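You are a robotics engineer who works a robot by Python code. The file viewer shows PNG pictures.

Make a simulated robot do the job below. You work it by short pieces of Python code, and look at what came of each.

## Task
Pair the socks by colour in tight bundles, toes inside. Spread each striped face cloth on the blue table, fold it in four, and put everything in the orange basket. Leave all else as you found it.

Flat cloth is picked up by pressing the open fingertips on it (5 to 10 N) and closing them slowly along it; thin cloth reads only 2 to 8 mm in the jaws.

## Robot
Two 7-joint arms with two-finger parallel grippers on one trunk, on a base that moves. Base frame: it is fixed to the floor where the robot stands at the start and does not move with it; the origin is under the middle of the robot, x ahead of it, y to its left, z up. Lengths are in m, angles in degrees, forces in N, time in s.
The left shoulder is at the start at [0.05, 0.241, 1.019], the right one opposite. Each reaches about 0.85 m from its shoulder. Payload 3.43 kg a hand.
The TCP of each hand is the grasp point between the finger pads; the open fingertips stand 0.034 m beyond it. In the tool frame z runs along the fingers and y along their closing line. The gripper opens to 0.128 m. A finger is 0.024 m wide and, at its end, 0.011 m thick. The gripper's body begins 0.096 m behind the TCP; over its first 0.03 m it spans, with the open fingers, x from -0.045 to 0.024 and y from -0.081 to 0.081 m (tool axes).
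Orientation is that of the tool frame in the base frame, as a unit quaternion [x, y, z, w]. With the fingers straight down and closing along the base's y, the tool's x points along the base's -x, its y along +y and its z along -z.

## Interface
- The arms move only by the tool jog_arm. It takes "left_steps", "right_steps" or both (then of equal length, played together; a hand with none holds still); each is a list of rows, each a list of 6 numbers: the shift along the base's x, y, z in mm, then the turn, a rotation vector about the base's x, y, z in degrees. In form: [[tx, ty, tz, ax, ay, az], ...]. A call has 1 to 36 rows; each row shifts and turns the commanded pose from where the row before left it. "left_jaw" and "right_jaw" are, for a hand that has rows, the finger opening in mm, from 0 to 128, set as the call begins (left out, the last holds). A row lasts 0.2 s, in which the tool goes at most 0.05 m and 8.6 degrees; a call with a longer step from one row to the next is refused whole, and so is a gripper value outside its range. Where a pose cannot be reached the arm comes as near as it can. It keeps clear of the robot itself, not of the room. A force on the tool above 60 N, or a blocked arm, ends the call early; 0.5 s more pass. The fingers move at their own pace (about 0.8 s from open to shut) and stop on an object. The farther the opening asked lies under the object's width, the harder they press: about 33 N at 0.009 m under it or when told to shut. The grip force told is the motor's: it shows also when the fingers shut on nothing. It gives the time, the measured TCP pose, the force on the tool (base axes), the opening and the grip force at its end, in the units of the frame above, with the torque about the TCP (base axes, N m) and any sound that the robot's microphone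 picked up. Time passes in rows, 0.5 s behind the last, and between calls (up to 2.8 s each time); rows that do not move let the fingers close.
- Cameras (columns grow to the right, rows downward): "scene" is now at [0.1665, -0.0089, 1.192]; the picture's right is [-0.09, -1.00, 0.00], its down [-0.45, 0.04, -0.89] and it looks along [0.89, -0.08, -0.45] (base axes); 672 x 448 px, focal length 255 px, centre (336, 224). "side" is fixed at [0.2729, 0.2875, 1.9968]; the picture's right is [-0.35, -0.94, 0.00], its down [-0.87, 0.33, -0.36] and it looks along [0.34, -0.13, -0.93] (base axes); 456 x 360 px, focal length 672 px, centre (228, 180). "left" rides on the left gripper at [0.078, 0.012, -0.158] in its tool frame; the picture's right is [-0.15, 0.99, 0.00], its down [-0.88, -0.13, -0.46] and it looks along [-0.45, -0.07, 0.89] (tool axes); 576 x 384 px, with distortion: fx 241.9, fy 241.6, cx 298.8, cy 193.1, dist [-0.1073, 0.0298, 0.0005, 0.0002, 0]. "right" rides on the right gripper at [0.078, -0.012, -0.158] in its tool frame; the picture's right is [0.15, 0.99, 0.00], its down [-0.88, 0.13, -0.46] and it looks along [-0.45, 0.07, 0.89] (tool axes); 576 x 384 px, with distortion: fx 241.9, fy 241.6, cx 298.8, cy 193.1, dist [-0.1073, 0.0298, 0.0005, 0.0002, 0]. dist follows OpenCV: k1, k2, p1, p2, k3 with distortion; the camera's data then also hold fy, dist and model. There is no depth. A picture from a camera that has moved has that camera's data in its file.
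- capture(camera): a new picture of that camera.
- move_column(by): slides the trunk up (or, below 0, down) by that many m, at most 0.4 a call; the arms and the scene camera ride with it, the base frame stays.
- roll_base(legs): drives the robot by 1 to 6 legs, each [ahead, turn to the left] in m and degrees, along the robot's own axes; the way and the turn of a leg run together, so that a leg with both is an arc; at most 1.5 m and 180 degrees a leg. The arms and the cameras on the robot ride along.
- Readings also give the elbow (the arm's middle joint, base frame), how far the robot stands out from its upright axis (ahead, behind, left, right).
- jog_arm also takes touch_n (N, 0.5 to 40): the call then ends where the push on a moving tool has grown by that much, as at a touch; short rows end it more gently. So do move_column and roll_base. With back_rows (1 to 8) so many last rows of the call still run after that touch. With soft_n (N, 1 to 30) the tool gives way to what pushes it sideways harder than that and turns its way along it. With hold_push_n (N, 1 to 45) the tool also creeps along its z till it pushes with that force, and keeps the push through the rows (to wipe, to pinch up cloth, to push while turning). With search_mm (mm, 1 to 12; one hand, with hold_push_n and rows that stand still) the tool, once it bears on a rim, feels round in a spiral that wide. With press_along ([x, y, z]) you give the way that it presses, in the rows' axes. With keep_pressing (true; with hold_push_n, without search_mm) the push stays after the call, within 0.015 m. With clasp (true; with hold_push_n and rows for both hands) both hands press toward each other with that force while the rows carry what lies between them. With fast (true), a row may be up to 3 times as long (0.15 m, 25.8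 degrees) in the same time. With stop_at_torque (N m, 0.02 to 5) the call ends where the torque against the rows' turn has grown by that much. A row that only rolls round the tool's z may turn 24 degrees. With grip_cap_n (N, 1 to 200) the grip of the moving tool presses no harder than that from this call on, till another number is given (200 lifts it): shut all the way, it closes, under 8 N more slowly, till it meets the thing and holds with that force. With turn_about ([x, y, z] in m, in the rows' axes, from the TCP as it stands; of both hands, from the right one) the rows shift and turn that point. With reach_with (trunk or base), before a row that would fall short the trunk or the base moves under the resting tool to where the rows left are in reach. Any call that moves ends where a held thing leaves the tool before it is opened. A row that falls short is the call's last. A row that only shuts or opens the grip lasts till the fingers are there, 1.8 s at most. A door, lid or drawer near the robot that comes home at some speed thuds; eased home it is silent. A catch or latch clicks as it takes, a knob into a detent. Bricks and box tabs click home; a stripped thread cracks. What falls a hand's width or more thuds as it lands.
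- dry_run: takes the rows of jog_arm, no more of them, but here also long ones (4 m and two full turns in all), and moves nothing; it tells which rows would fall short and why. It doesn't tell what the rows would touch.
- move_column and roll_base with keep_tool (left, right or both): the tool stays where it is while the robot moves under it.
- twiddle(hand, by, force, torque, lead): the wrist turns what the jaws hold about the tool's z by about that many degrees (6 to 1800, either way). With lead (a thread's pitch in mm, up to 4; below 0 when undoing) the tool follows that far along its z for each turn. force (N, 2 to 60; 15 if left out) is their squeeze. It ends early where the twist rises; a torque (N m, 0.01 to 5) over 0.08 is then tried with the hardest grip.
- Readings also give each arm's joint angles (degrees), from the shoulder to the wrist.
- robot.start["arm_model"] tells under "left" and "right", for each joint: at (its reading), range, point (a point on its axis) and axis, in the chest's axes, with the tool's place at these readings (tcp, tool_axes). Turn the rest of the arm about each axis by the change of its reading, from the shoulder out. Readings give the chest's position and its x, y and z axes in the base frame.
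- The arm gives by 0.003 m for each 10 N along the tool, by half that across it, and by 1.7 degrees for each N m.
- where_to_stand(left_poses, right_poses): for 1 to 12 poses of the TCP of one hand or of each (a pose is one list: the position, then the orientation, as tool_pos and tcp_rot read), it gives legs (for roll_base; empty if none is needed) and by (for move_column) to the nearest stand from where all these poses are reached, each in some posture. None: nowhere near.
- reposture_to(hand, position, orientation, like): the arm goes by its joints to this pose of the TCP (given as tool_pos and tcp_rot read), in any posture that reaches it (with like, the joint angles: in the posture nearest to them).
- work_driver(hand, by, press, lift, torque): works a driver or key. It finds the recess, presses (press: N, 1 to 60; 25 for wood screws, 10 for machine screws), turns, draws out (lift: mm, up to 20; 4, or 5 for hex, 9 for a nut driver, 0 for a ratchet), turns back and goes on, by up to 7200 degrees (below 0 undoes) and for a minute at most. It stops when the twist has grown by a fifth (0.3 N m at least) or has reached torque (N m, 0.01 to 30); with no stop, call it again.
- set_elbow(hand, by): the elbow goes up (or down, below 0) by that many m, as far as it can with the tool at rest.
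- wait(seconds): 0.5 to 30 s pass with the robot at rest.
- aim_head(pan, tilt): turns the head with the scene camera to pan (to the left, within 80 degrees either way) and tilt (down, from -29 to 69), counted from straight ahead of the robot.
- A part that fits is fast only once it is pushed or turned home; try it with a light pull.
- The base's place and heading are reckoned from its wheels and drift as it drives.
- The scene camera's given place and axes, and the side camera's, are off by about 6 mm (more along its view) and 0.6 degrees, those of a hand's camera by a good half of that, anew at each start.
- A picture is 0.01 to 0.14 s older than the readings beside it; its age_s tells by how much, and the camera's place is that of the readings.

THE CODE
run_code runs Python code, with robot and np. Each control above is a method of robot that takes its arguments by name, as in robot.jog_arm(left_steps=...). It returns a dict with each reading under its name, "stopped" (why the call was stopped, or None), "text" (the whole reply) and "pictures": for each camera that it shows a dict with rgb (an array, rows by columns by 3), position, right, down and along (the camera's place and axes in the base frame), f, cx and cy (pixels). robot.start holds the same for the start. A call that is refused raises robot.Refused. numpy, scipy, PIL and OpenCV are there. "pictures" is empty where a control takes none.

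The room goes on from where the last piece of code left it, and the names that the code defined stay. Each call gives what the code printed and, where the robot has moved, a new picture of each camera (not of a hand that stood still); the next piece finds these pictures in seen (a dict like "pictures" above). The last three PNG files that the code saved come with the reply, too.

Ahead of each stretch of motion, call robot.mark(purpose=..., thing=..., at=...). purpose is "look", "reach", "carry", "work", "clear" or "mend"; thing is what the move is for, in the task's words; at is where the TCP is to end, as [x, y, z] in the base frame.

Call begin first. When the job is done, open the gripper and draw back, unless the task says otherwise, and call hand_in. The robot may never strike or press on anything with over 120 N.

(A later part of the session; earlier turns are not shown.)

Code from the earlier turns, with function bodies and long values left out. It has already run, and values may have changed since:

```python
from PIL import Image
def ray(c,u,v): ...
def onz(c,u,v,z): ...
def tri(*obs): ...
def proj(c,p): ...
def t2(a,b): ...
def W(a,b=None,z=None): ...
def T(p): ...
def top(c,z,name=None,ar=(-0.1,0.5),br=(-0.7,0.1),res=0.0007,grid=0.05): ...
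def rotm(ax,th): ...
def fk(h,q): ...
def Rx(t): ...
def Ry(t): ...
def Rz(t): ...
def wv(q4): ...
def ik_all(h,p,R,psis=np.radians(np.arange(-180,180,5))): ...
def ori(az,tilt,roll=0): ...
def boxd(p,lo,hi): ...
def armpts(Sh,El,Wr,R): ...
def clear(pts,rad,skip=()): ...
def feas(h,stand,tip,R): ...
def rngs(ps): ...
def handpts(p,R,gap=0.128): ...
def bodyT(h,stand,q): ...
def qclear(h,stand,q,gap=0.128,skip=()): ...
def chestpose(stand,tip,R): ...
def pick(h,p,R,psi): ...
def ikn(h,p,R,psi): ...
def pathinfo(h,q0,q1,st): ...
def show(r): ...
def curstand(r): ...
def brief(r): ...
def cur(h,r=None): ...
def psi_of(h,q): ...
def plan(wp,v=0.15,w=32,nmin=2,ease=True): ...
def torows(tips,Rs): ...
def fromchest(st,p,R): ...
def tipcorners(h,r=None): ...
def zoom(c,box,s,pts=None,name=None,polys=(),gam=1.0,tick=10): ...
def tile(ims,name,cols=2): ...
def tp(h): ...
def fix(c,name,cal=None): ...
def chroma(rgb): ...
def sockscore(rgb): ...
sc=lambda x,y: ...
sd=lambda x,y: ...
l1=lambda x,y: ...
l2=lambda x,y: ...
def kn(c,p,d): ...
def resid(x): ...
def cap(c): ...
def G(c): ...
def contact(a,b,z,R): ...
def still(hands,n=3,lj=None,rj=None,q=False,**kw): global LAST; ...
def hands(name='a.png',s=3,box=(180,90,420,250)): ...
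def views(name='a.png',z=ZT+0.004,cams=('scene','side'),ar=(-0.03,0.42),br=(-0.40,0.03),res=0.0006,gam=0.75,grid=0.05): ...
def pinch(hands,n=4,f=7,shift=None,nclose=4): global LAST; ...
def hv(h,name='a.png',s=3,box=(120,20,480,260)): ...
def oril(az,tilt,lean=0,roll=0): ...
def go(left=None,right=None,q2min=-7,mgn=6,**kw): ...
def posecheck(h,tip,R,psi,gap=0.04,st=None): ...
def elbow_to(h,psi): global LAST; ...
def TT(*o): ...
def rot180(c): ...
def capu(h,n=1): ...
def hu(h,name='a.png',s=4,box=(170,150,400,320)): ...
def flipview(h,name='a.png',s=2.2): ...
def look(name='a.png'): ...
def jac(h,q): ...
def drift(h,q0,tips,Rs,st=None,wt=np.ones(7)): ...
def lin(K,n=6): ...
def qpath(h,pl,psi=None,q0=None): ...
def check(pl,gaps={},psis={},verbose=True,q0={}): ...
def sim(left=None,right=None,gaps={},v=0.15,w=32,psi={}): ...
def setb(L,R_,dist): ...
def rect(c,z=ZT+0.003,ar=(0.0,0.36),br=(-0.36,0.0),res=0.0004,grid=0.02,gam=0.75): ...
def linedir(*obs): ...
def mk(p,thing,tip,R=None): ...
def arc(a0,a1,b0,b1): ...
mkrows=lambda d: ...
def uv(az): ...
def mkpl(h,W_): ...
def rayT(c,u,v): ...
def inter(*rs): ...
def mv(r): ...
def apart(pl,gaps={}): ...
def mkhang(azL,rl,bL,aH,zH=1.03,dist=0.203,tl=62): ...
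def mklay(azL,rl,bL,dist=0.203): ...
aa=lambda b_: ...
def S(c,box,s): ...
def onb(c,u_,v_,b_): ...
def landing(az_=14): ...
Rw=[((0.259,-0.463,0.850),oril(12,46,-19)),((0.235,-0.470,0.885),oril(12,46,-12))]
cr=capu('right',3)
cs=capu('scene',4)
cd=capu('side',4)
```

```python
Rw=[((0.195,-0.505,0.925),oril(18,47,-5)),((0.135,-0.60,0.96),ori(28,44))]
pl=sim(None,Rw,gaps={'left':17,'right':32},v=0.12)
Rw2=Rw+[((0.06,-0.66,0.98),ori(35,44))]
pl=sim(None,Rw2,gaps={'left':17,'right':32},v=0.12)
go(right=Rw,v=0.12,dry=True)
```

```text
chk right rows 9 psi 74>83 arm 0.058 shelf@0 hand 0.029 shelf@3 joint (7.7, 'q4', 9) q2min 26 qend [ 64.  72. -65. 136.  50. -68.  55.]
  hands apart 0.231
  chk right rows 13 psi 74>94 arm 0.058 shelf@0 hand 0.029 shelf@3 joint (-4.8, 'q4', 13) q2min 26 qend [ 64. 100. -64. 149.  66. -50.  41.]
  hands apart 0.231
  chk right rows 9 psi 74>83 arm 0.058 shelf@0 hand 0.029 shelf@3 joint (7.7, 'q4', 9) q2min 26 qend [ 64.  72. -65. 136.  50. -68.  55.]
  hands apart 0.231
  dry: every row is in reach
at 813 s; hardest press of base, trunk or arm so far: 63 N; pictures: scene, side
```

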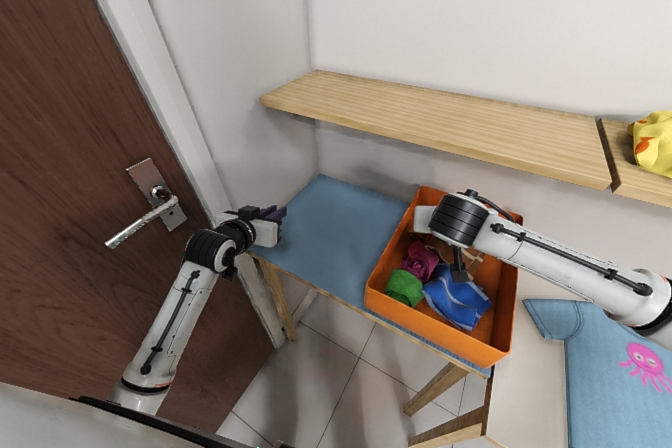

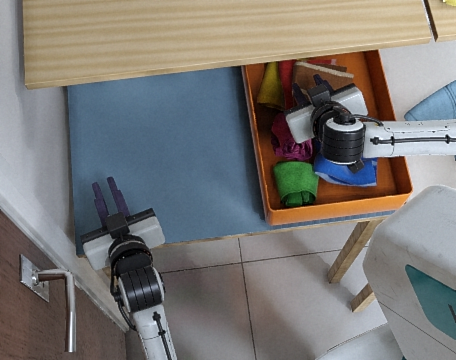

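```python
for e in [((0.14,-0.60,0.945),ori(28,30)),((0.13,-0.60,0.95),ori(35,25)),((0.15,-0.64,0.95),ori(35,30)),((0.16,-0.62,0.95),ori(40,38))]:
    Rw=[((0.195,-0.505,0.922),oril(18,45,-5)),e]
    print(e[0]);pl=sim(None,Rw,gaps={'left':17,'right':32},v=0.12)
```

```text
(0.14, -0.6, 0.945)
  chk right rows 9 psi 74>78 arm 0.058 shelf@1 hand 0.026 shelf@5 joint (19.4, 'q4', 9) q2min 26 qend [ 68.  62. -63. 125.  65. -81.  46.]
  hands apart 0.231
(0.13, -0.6, 0.95)
  chk right rows 9 psi 74>77 arm 0.058 shelf@1 hand 0.017 shelf@9 joint (22.0, 'q4', 7) q2min 26 qend [ 71.  61. -62. 121.  73. -84.  37.]
  hands apart 0.231
(0.15, -0.64, 0.95)
  chk right rows 10 psi 74>80 arm 0.058 shelf@0 hand 0.007 shelf@10 joint (19.7, 'q4', 7) q2min 26 qend [ 68.  71. -62. 122.  73. -73.  30.]
  hands apart 0.231
(0.16, -0.62, 0.95)
  chk right rows 9 psi 74>83 arm 0.058 shelf@0 hand 0.005 shelf@9 joint (18.6, 'q4', 7) q2min 26 qend [ 66.  74. -65. 123.  70. -61.  26.]
  hands apart 0.231
at 813 s; hardest press of base, trunk or arm so far: 63 N; pictures: none, as the robot has not moved
```

```python
Rw=[((0.19,-0.505,0.92),oril(18,45,-5)),((0.128,-0.60,0.948),ori(28,30))]
pl=sim(None,Rw,gaps={'left':17,'right':60},v=0.12)
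mk('clear','brown face cloth',Rw[-1][0],Rw[-1][1])
go(right=Rw,rj=60,v=0.12)
cr=capu('right',4);cs=capu('scene',6);cd=capu('side',6)
zoom(cr,(100,110,460,384),3.6,gam=0.6,tick=50,name='x.png')
tile([zoom(cs,(375,190,530,340),6,gam=0.7),zoom(cd,(245,45,410,215),5.3,gam=0.7)],'y.png')
```

```text
chk right rows 9 psi 74>78 arm 0.058 shelf@0 hand 0.031 shelf@3 joint (16.8, 'q4', 9) q2min 26 qend [ 68.  63. -63. 127.  65. -82.  48.]
  hands apart 0.231
  chk right rows 9 psi 74>78 arm 0.058 shelf@0 hand 0.031 shelf@3 joint (16.8, 'q4', 9) q2min 26 qend [ 68.  63. -63. 127.  65. -82.  48.]
  hands apart 0.231
t 815.6 stopped None stand [-0.403 -0.506 15.126  1.169]
  left tip [ 0.0947 -0.072   0.8502] az/tilt [15.9 62.9] F [0.9 3.1 3.1] gap 0.0173 grip 0.0 q [0.6, 12.7, -0.1, 114.5, 6.6, -52.0, 7.3] elb [-0.413 -0.188  0.867]
  right tip [ 0.1274 -0.5995  0.9477] az/tilt [28. 30.] F [1.5 1.6 0. ] gap 0.0602 grip 0.0 q [67.5, 62.6, -61.7, 127.3, 64.4, -82.5, 47.9] elb [-0.078 -0.944  1.117]
   right joints allow a turn about the tool's z of [140.0, -220.0]
   hardest press of base, trunk or arm so far 63 N
   stops so far 2
  psi [15, 77]
at 816 s; hardest press of base, trunk or arm so far: 63 N; pictures: scene, right, side, x.png, y.png
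```

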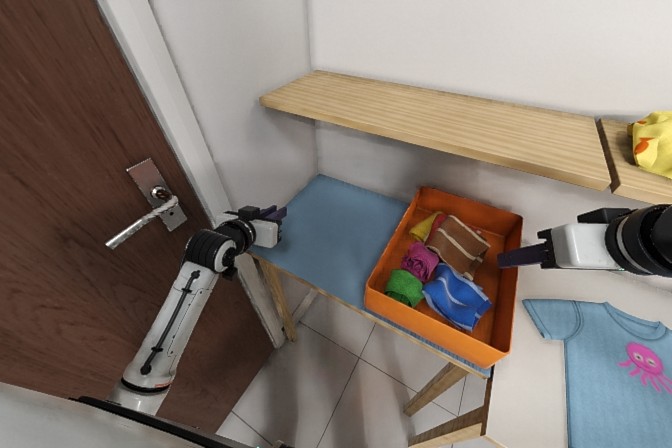

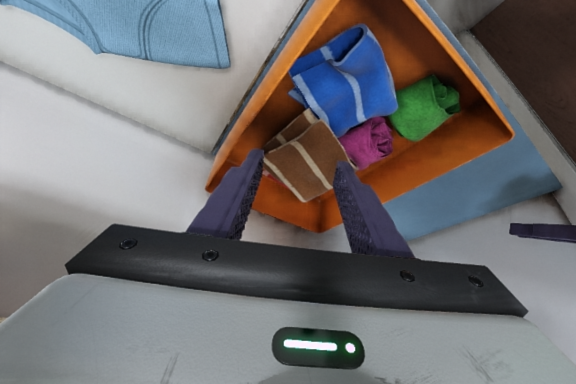

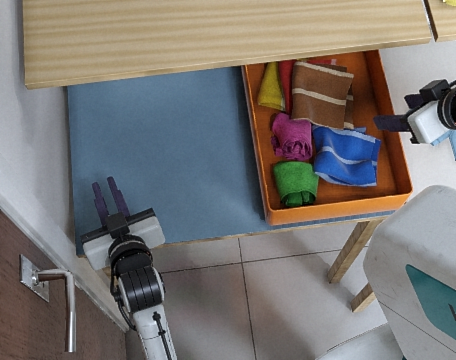

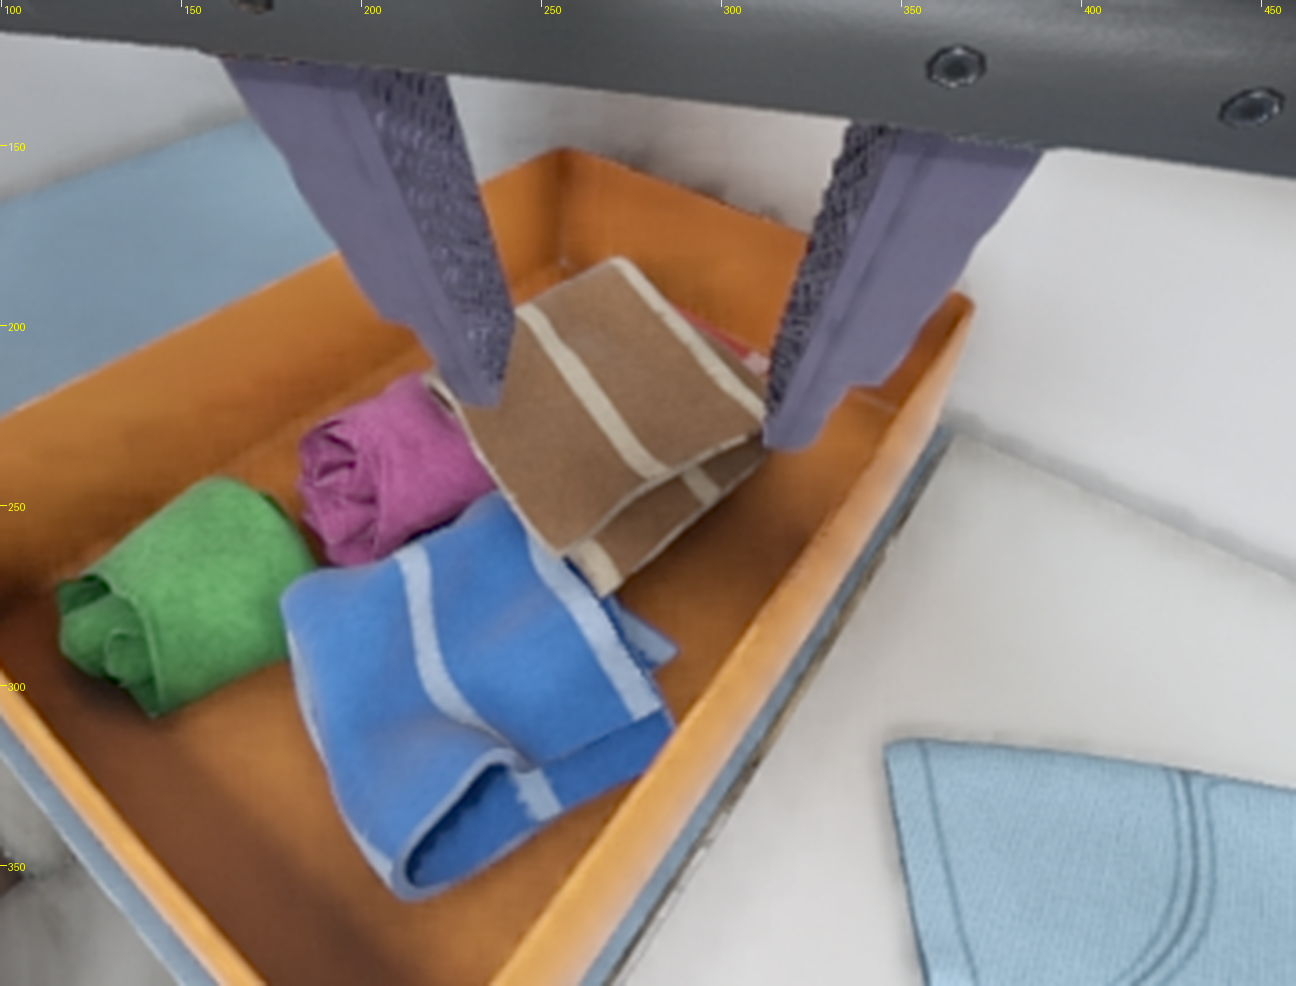

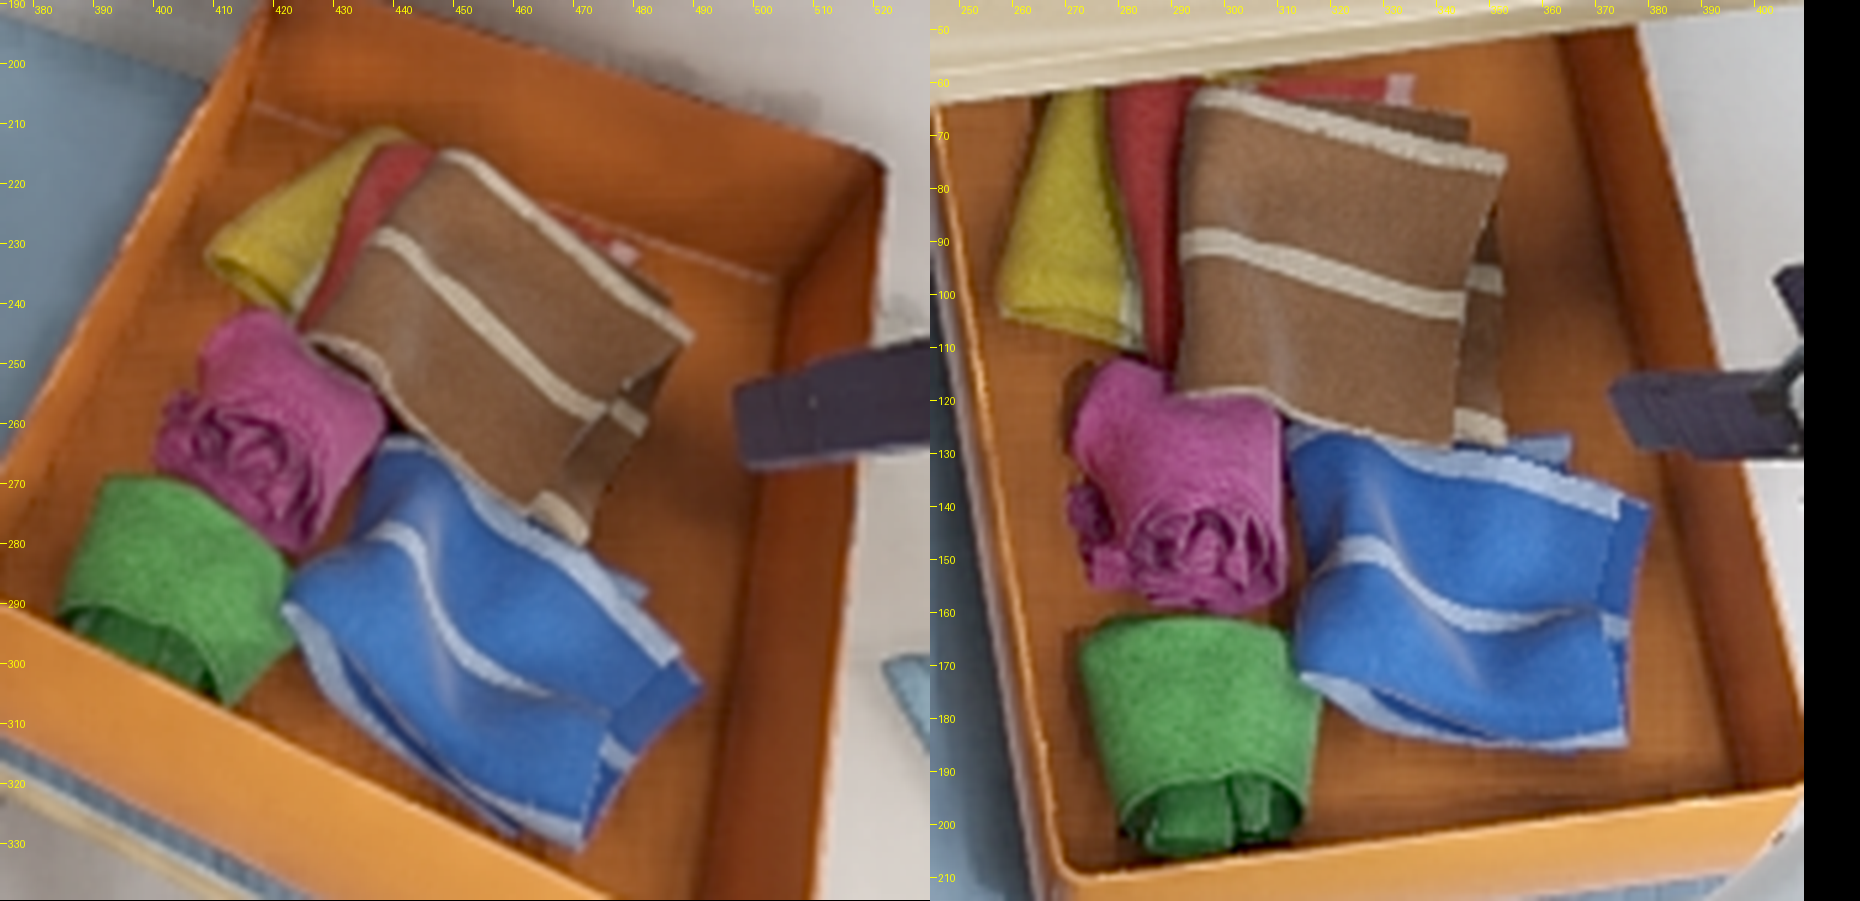

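```python
for nm,p,q in [('brown far spine',(448.5,214.5),(296,62)),('brown far R',(489.5,245),(352.7,75)),('brown near spine',(425,247),(291,119)),('brown near R top',(462,273.5),(343,128)),('brown near R 2nd',(472,279.5),(352.7,127.5))]:
    print(nm,TT((cs,*p),(cd,*q)))
P=robot.start['pictures']
print(list(P))
tile([Image.fromarray(P['scene']['rgb']).resize((1008,672)),Image.fromarray(cs['rgb']).resize((1008,672))],'x.png')
tile([Image.fromarray(P['side']['rgb']).resize((912,720)),Image.fromarray(cd['rgb']).resize((912,720))],'y.png')
```

```text
brown far spine (array([ 0.3089, -0.4651,  0.8435]), [0.0002, 0.0002])
brown far R (array([ 0.2806, -0.5793,  0.8167]), [0.0005, 0.0005])
brown near spine (array([ 0.2044, -0.442 ,  0.8058]), [0.0003, 0.0003])
brown near R top (array([ 0.1734, -0.5404,  0.8019]), [0.0006, 0.0006])
brown near R 2nd (array([ 0.1782, -0.5647,  0.7892]), [0.001, 0.001])
['scene', 'right', 'left', 'side']
at 816 s; hardest press of base, trunk or arm so far: 63 N; pictures: y.png
```

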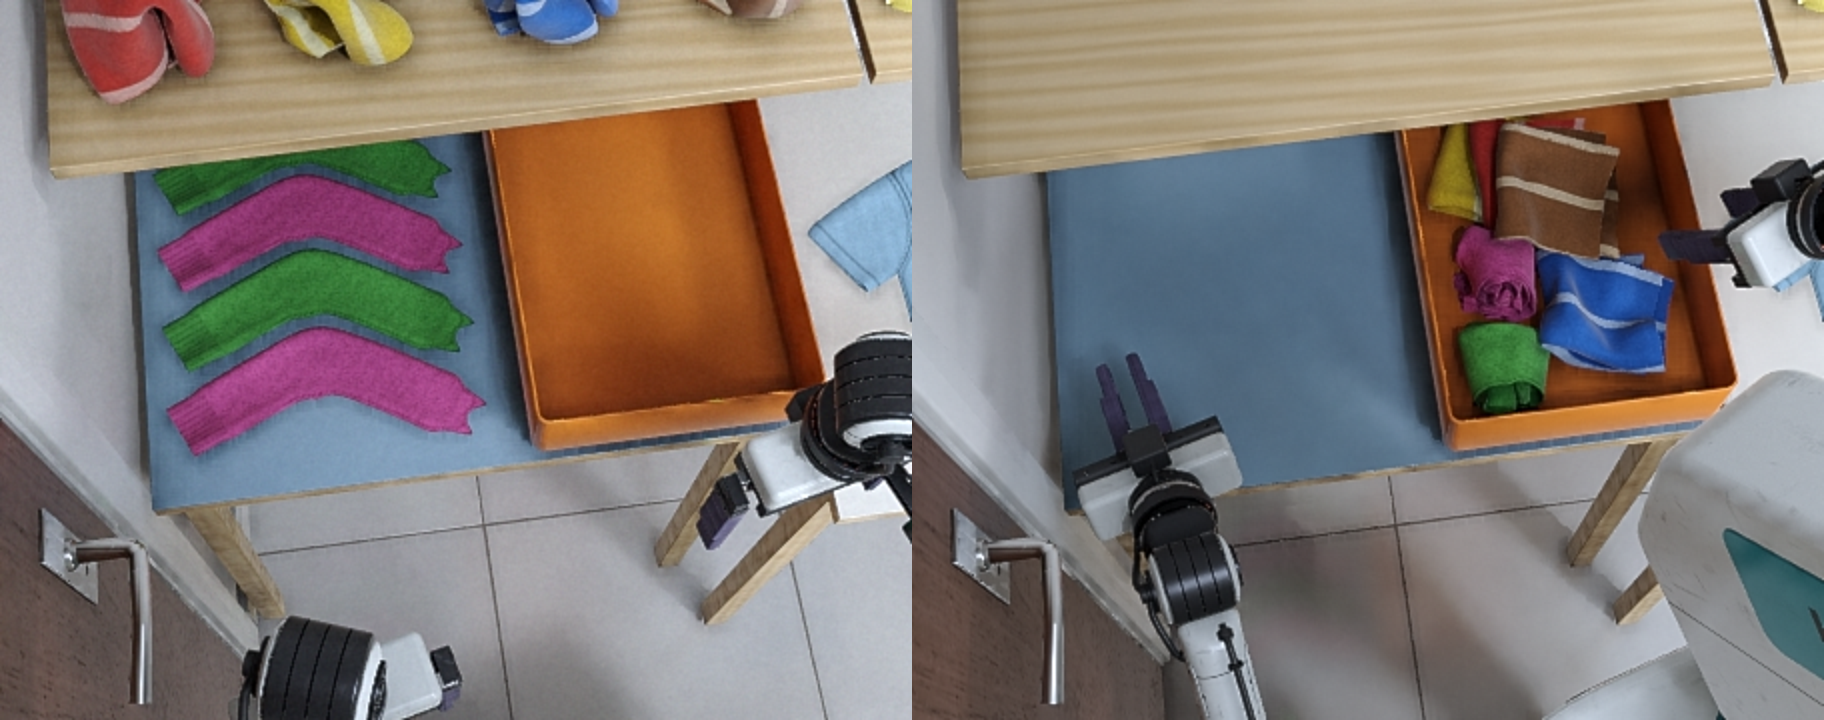

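```python
tile([Image.fromarray(P['scene']['rgb']).resize((1344,896),Image.LANCZOS),Image.fromarray(capu('scene',3)['rgb']).resize((1344,896),Image.LANCZOS)],'cmp.png',1)
Lw=[((0.055,-0.10,0.865),ori(14,60))]
pl=sim(Lw,None,gaps={'left':60,'right':60},v=0.1)
```

```text
chk left rows 4 psi 15>16 arm 0.035 handle@0 hand 0.002 handle@3 joint (18.7, 'q4', 4) q2min 13 qend [ -4.  13.  -0. 125.   8. -60.   8.]
  hands apart 0.369
at 816 s; hardest press of base, trunk or arm so far: 63 N; pictures: cmp.png
```

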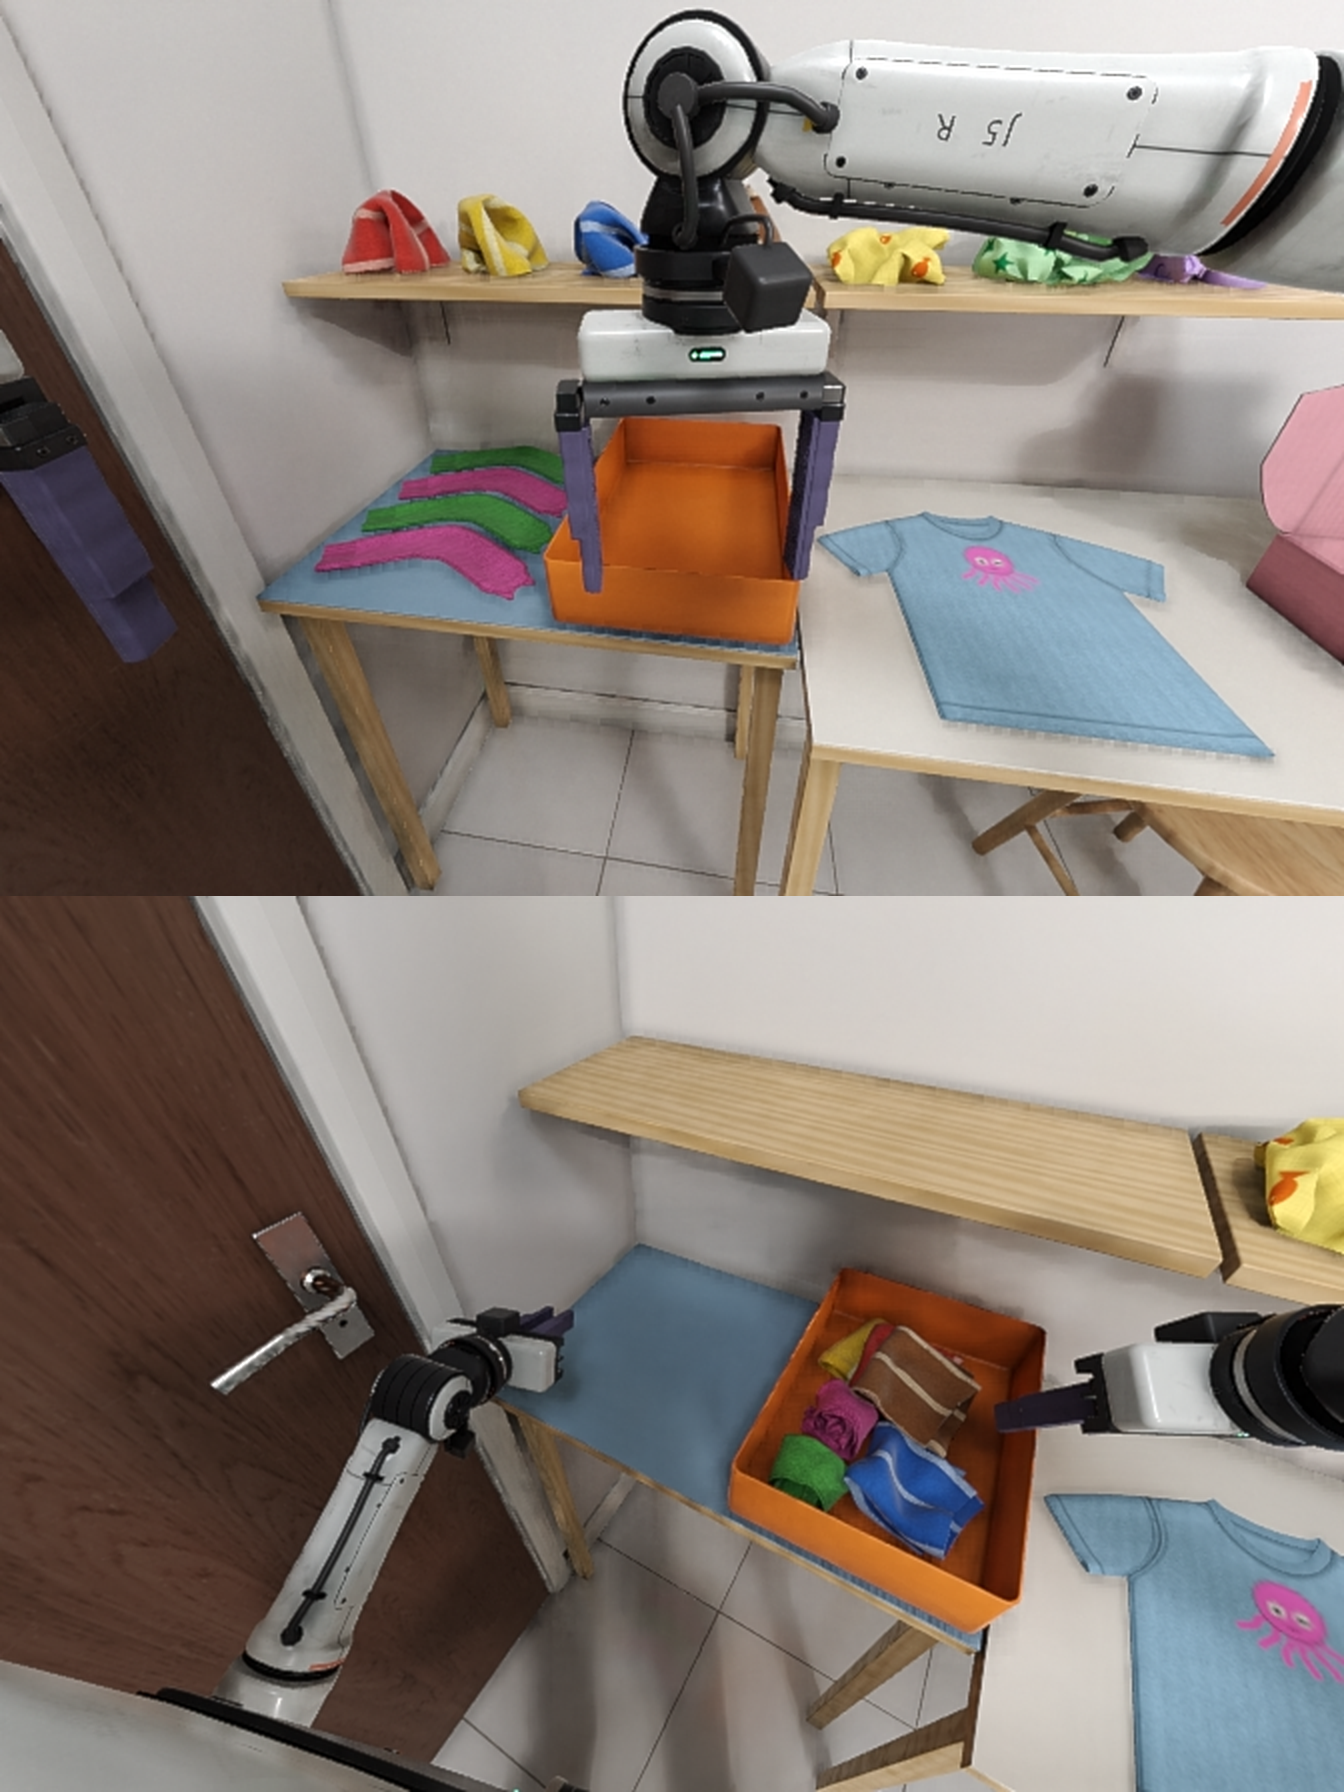

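```python
Lw=[((0.075,-0.125,0.852),ori(12,63)),((0.045,-0.16,0.856),ori(8,62))]
pl=sim(Lw,None,gaps={'left':60,'right':60},v=0.1)
w_=check(pl,{'left':60,'right':60},verbose=False);print(w_)
go(left=Lw,v=0.1,dry=True)
```

```text
chk left rows 7 psi 15>14 arm 0.035 handle@0 hand 0.025 handle@2 joint (15.4, 'q4', 7) q2min 11 qend [-10.  12.  -5. 129.   6. -55.   6.]
  hands apart 0.337
{'left': 0.02467318128178793}
  left q2 min 10.7 margins [ 56.  34. 142.  15. 157.  60. 165.]
  chk left rows 7 psi 15>14 arm 0.035 handle@0 hand 0.025 handle@2 joint (15.4, 'q4', 7) q2min 11 qend [-10.  12.  -5. 129.   6. -55.   6.]
  hands apart 0.337
  dry: every row is in reach
at 816 s; hardest press of base, trunk or arm so far: 63 N; pictures: scene, side
```

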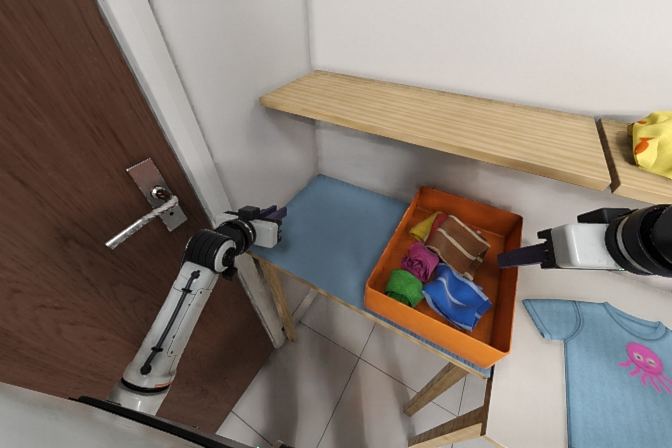

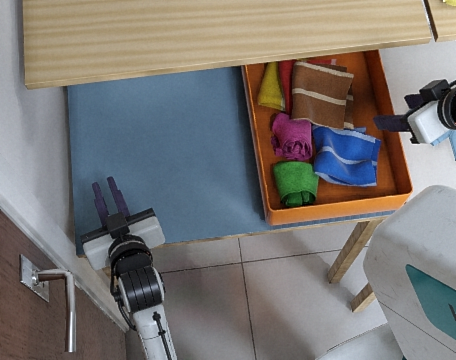

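```python
Lw=[((0.068,-0.13,0.852),ori(12,63))]
mk('clear','face cloths and socks',Lw[-1][0],Lw[-1][1])
go(left=Lw,lj=60,v=0.08)
cs=capu('scene',4);cd=capu('side',4)
tile([zoom(cs,(360,180,540,370),4.7,gam=0.75,tick=0),zoom(cd,(235,45,420,230),4.8,gam=0.75,tick=0)],'final.png')
```

```text
chk left rows 5 psi 15>12 arm 0.035 handle@0 hand 0.022 handle@2 joint (21.1, 'q4', 5) q2min 10 qend [ -6.  10.  -4. 123.   4. -53.   7.]
  hands apart 0.349
t 817.1 stopped None stand [-0.403 -0.506 15.12   1.169]
  left tip [ 0.0679 -0.1297  0.8516] az/tilt [12.4 63.2] F [0.8 1.9 3.9] gap 0.0602 grip 0.0 q [-6.5, 10.1, -3.7, 122.8, 3.2, -52.3, 7.1] elb [-0.446 -0.212  0.863]
  right tip [ 0.1276 -0.5993  0.9474] az/tilt [27.8 30. ] F [1.1 1.5 0.3] gap 0.0602 grip 0.0 q [67.6, 62.4, -61.7, 127.2, 64.3, -82.6, 48.1] elb [-0.077 -0.943  1.117]
   left joints allow a turn about the tool's z of [300.0, -30.0]
   hardest press of base, trunk or arm so far 63 N
   stops so far 2
  psi [12, 77]
at 817 s; hardest press of base, trunk or arm so far: 63 N; pictures: scene, left, side, final.png
```

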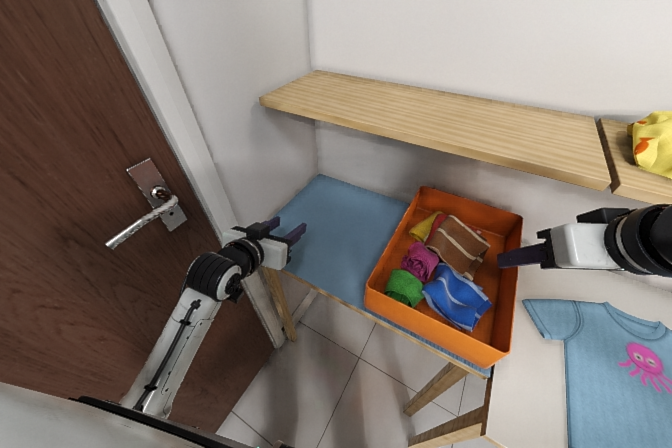

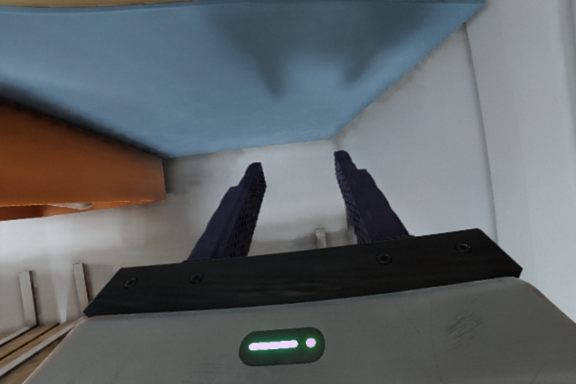

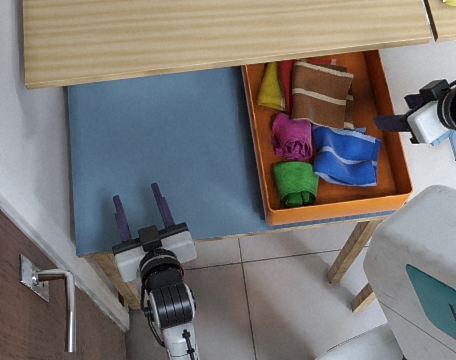

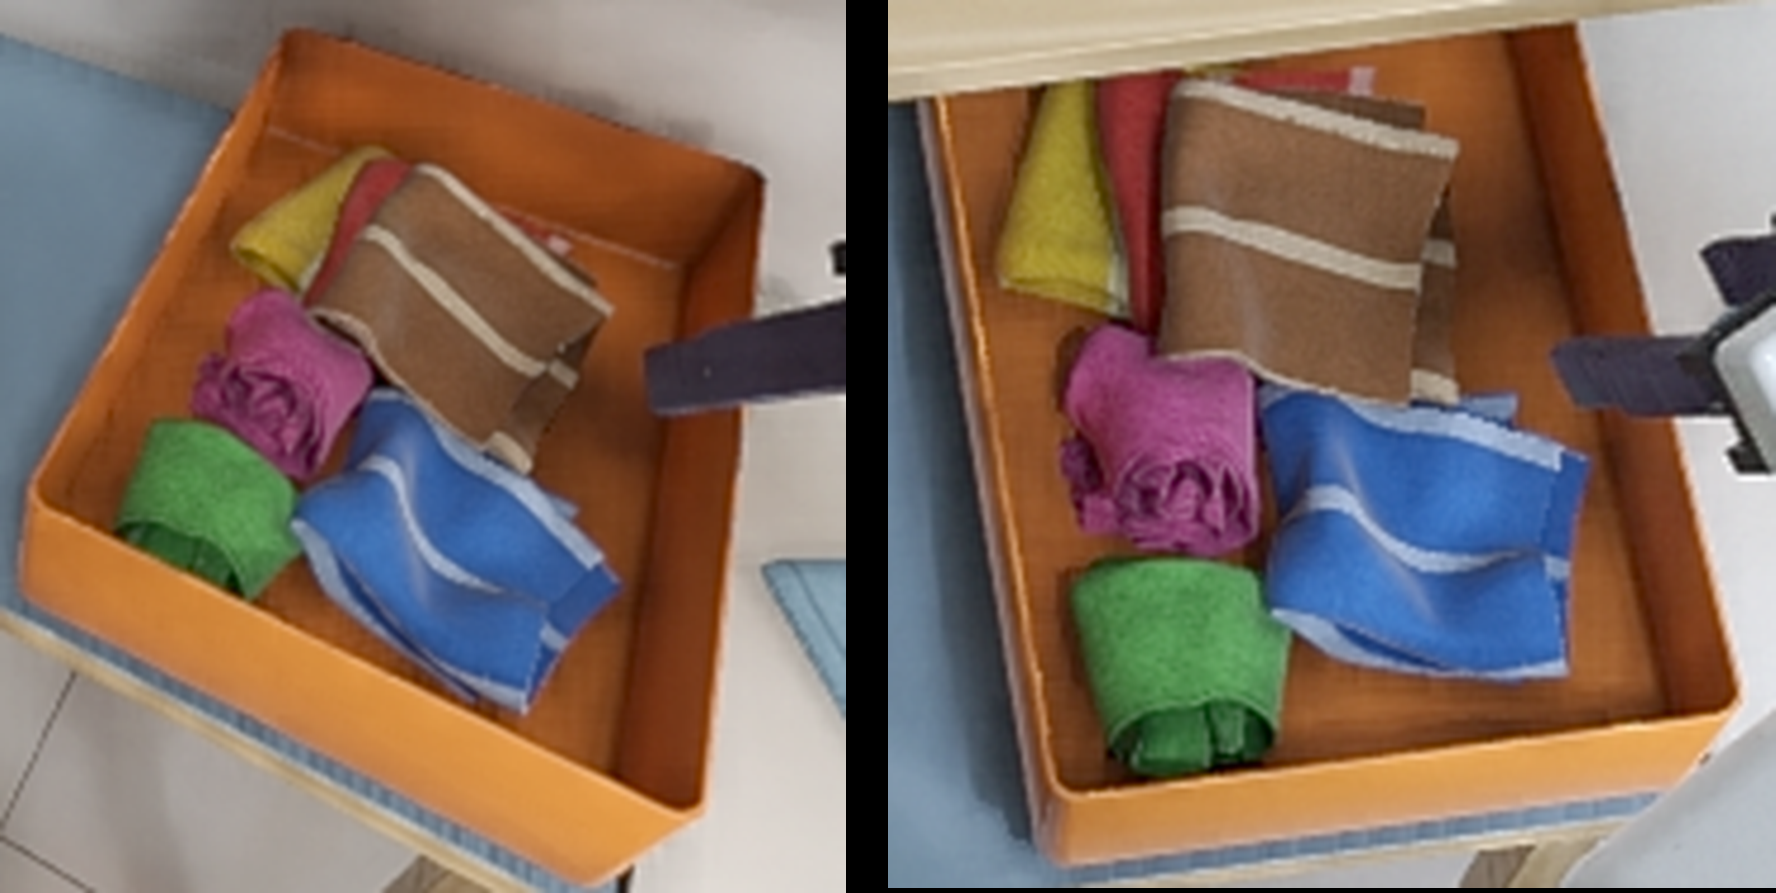

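Request:
hand_in()

```text
Handed in.
```

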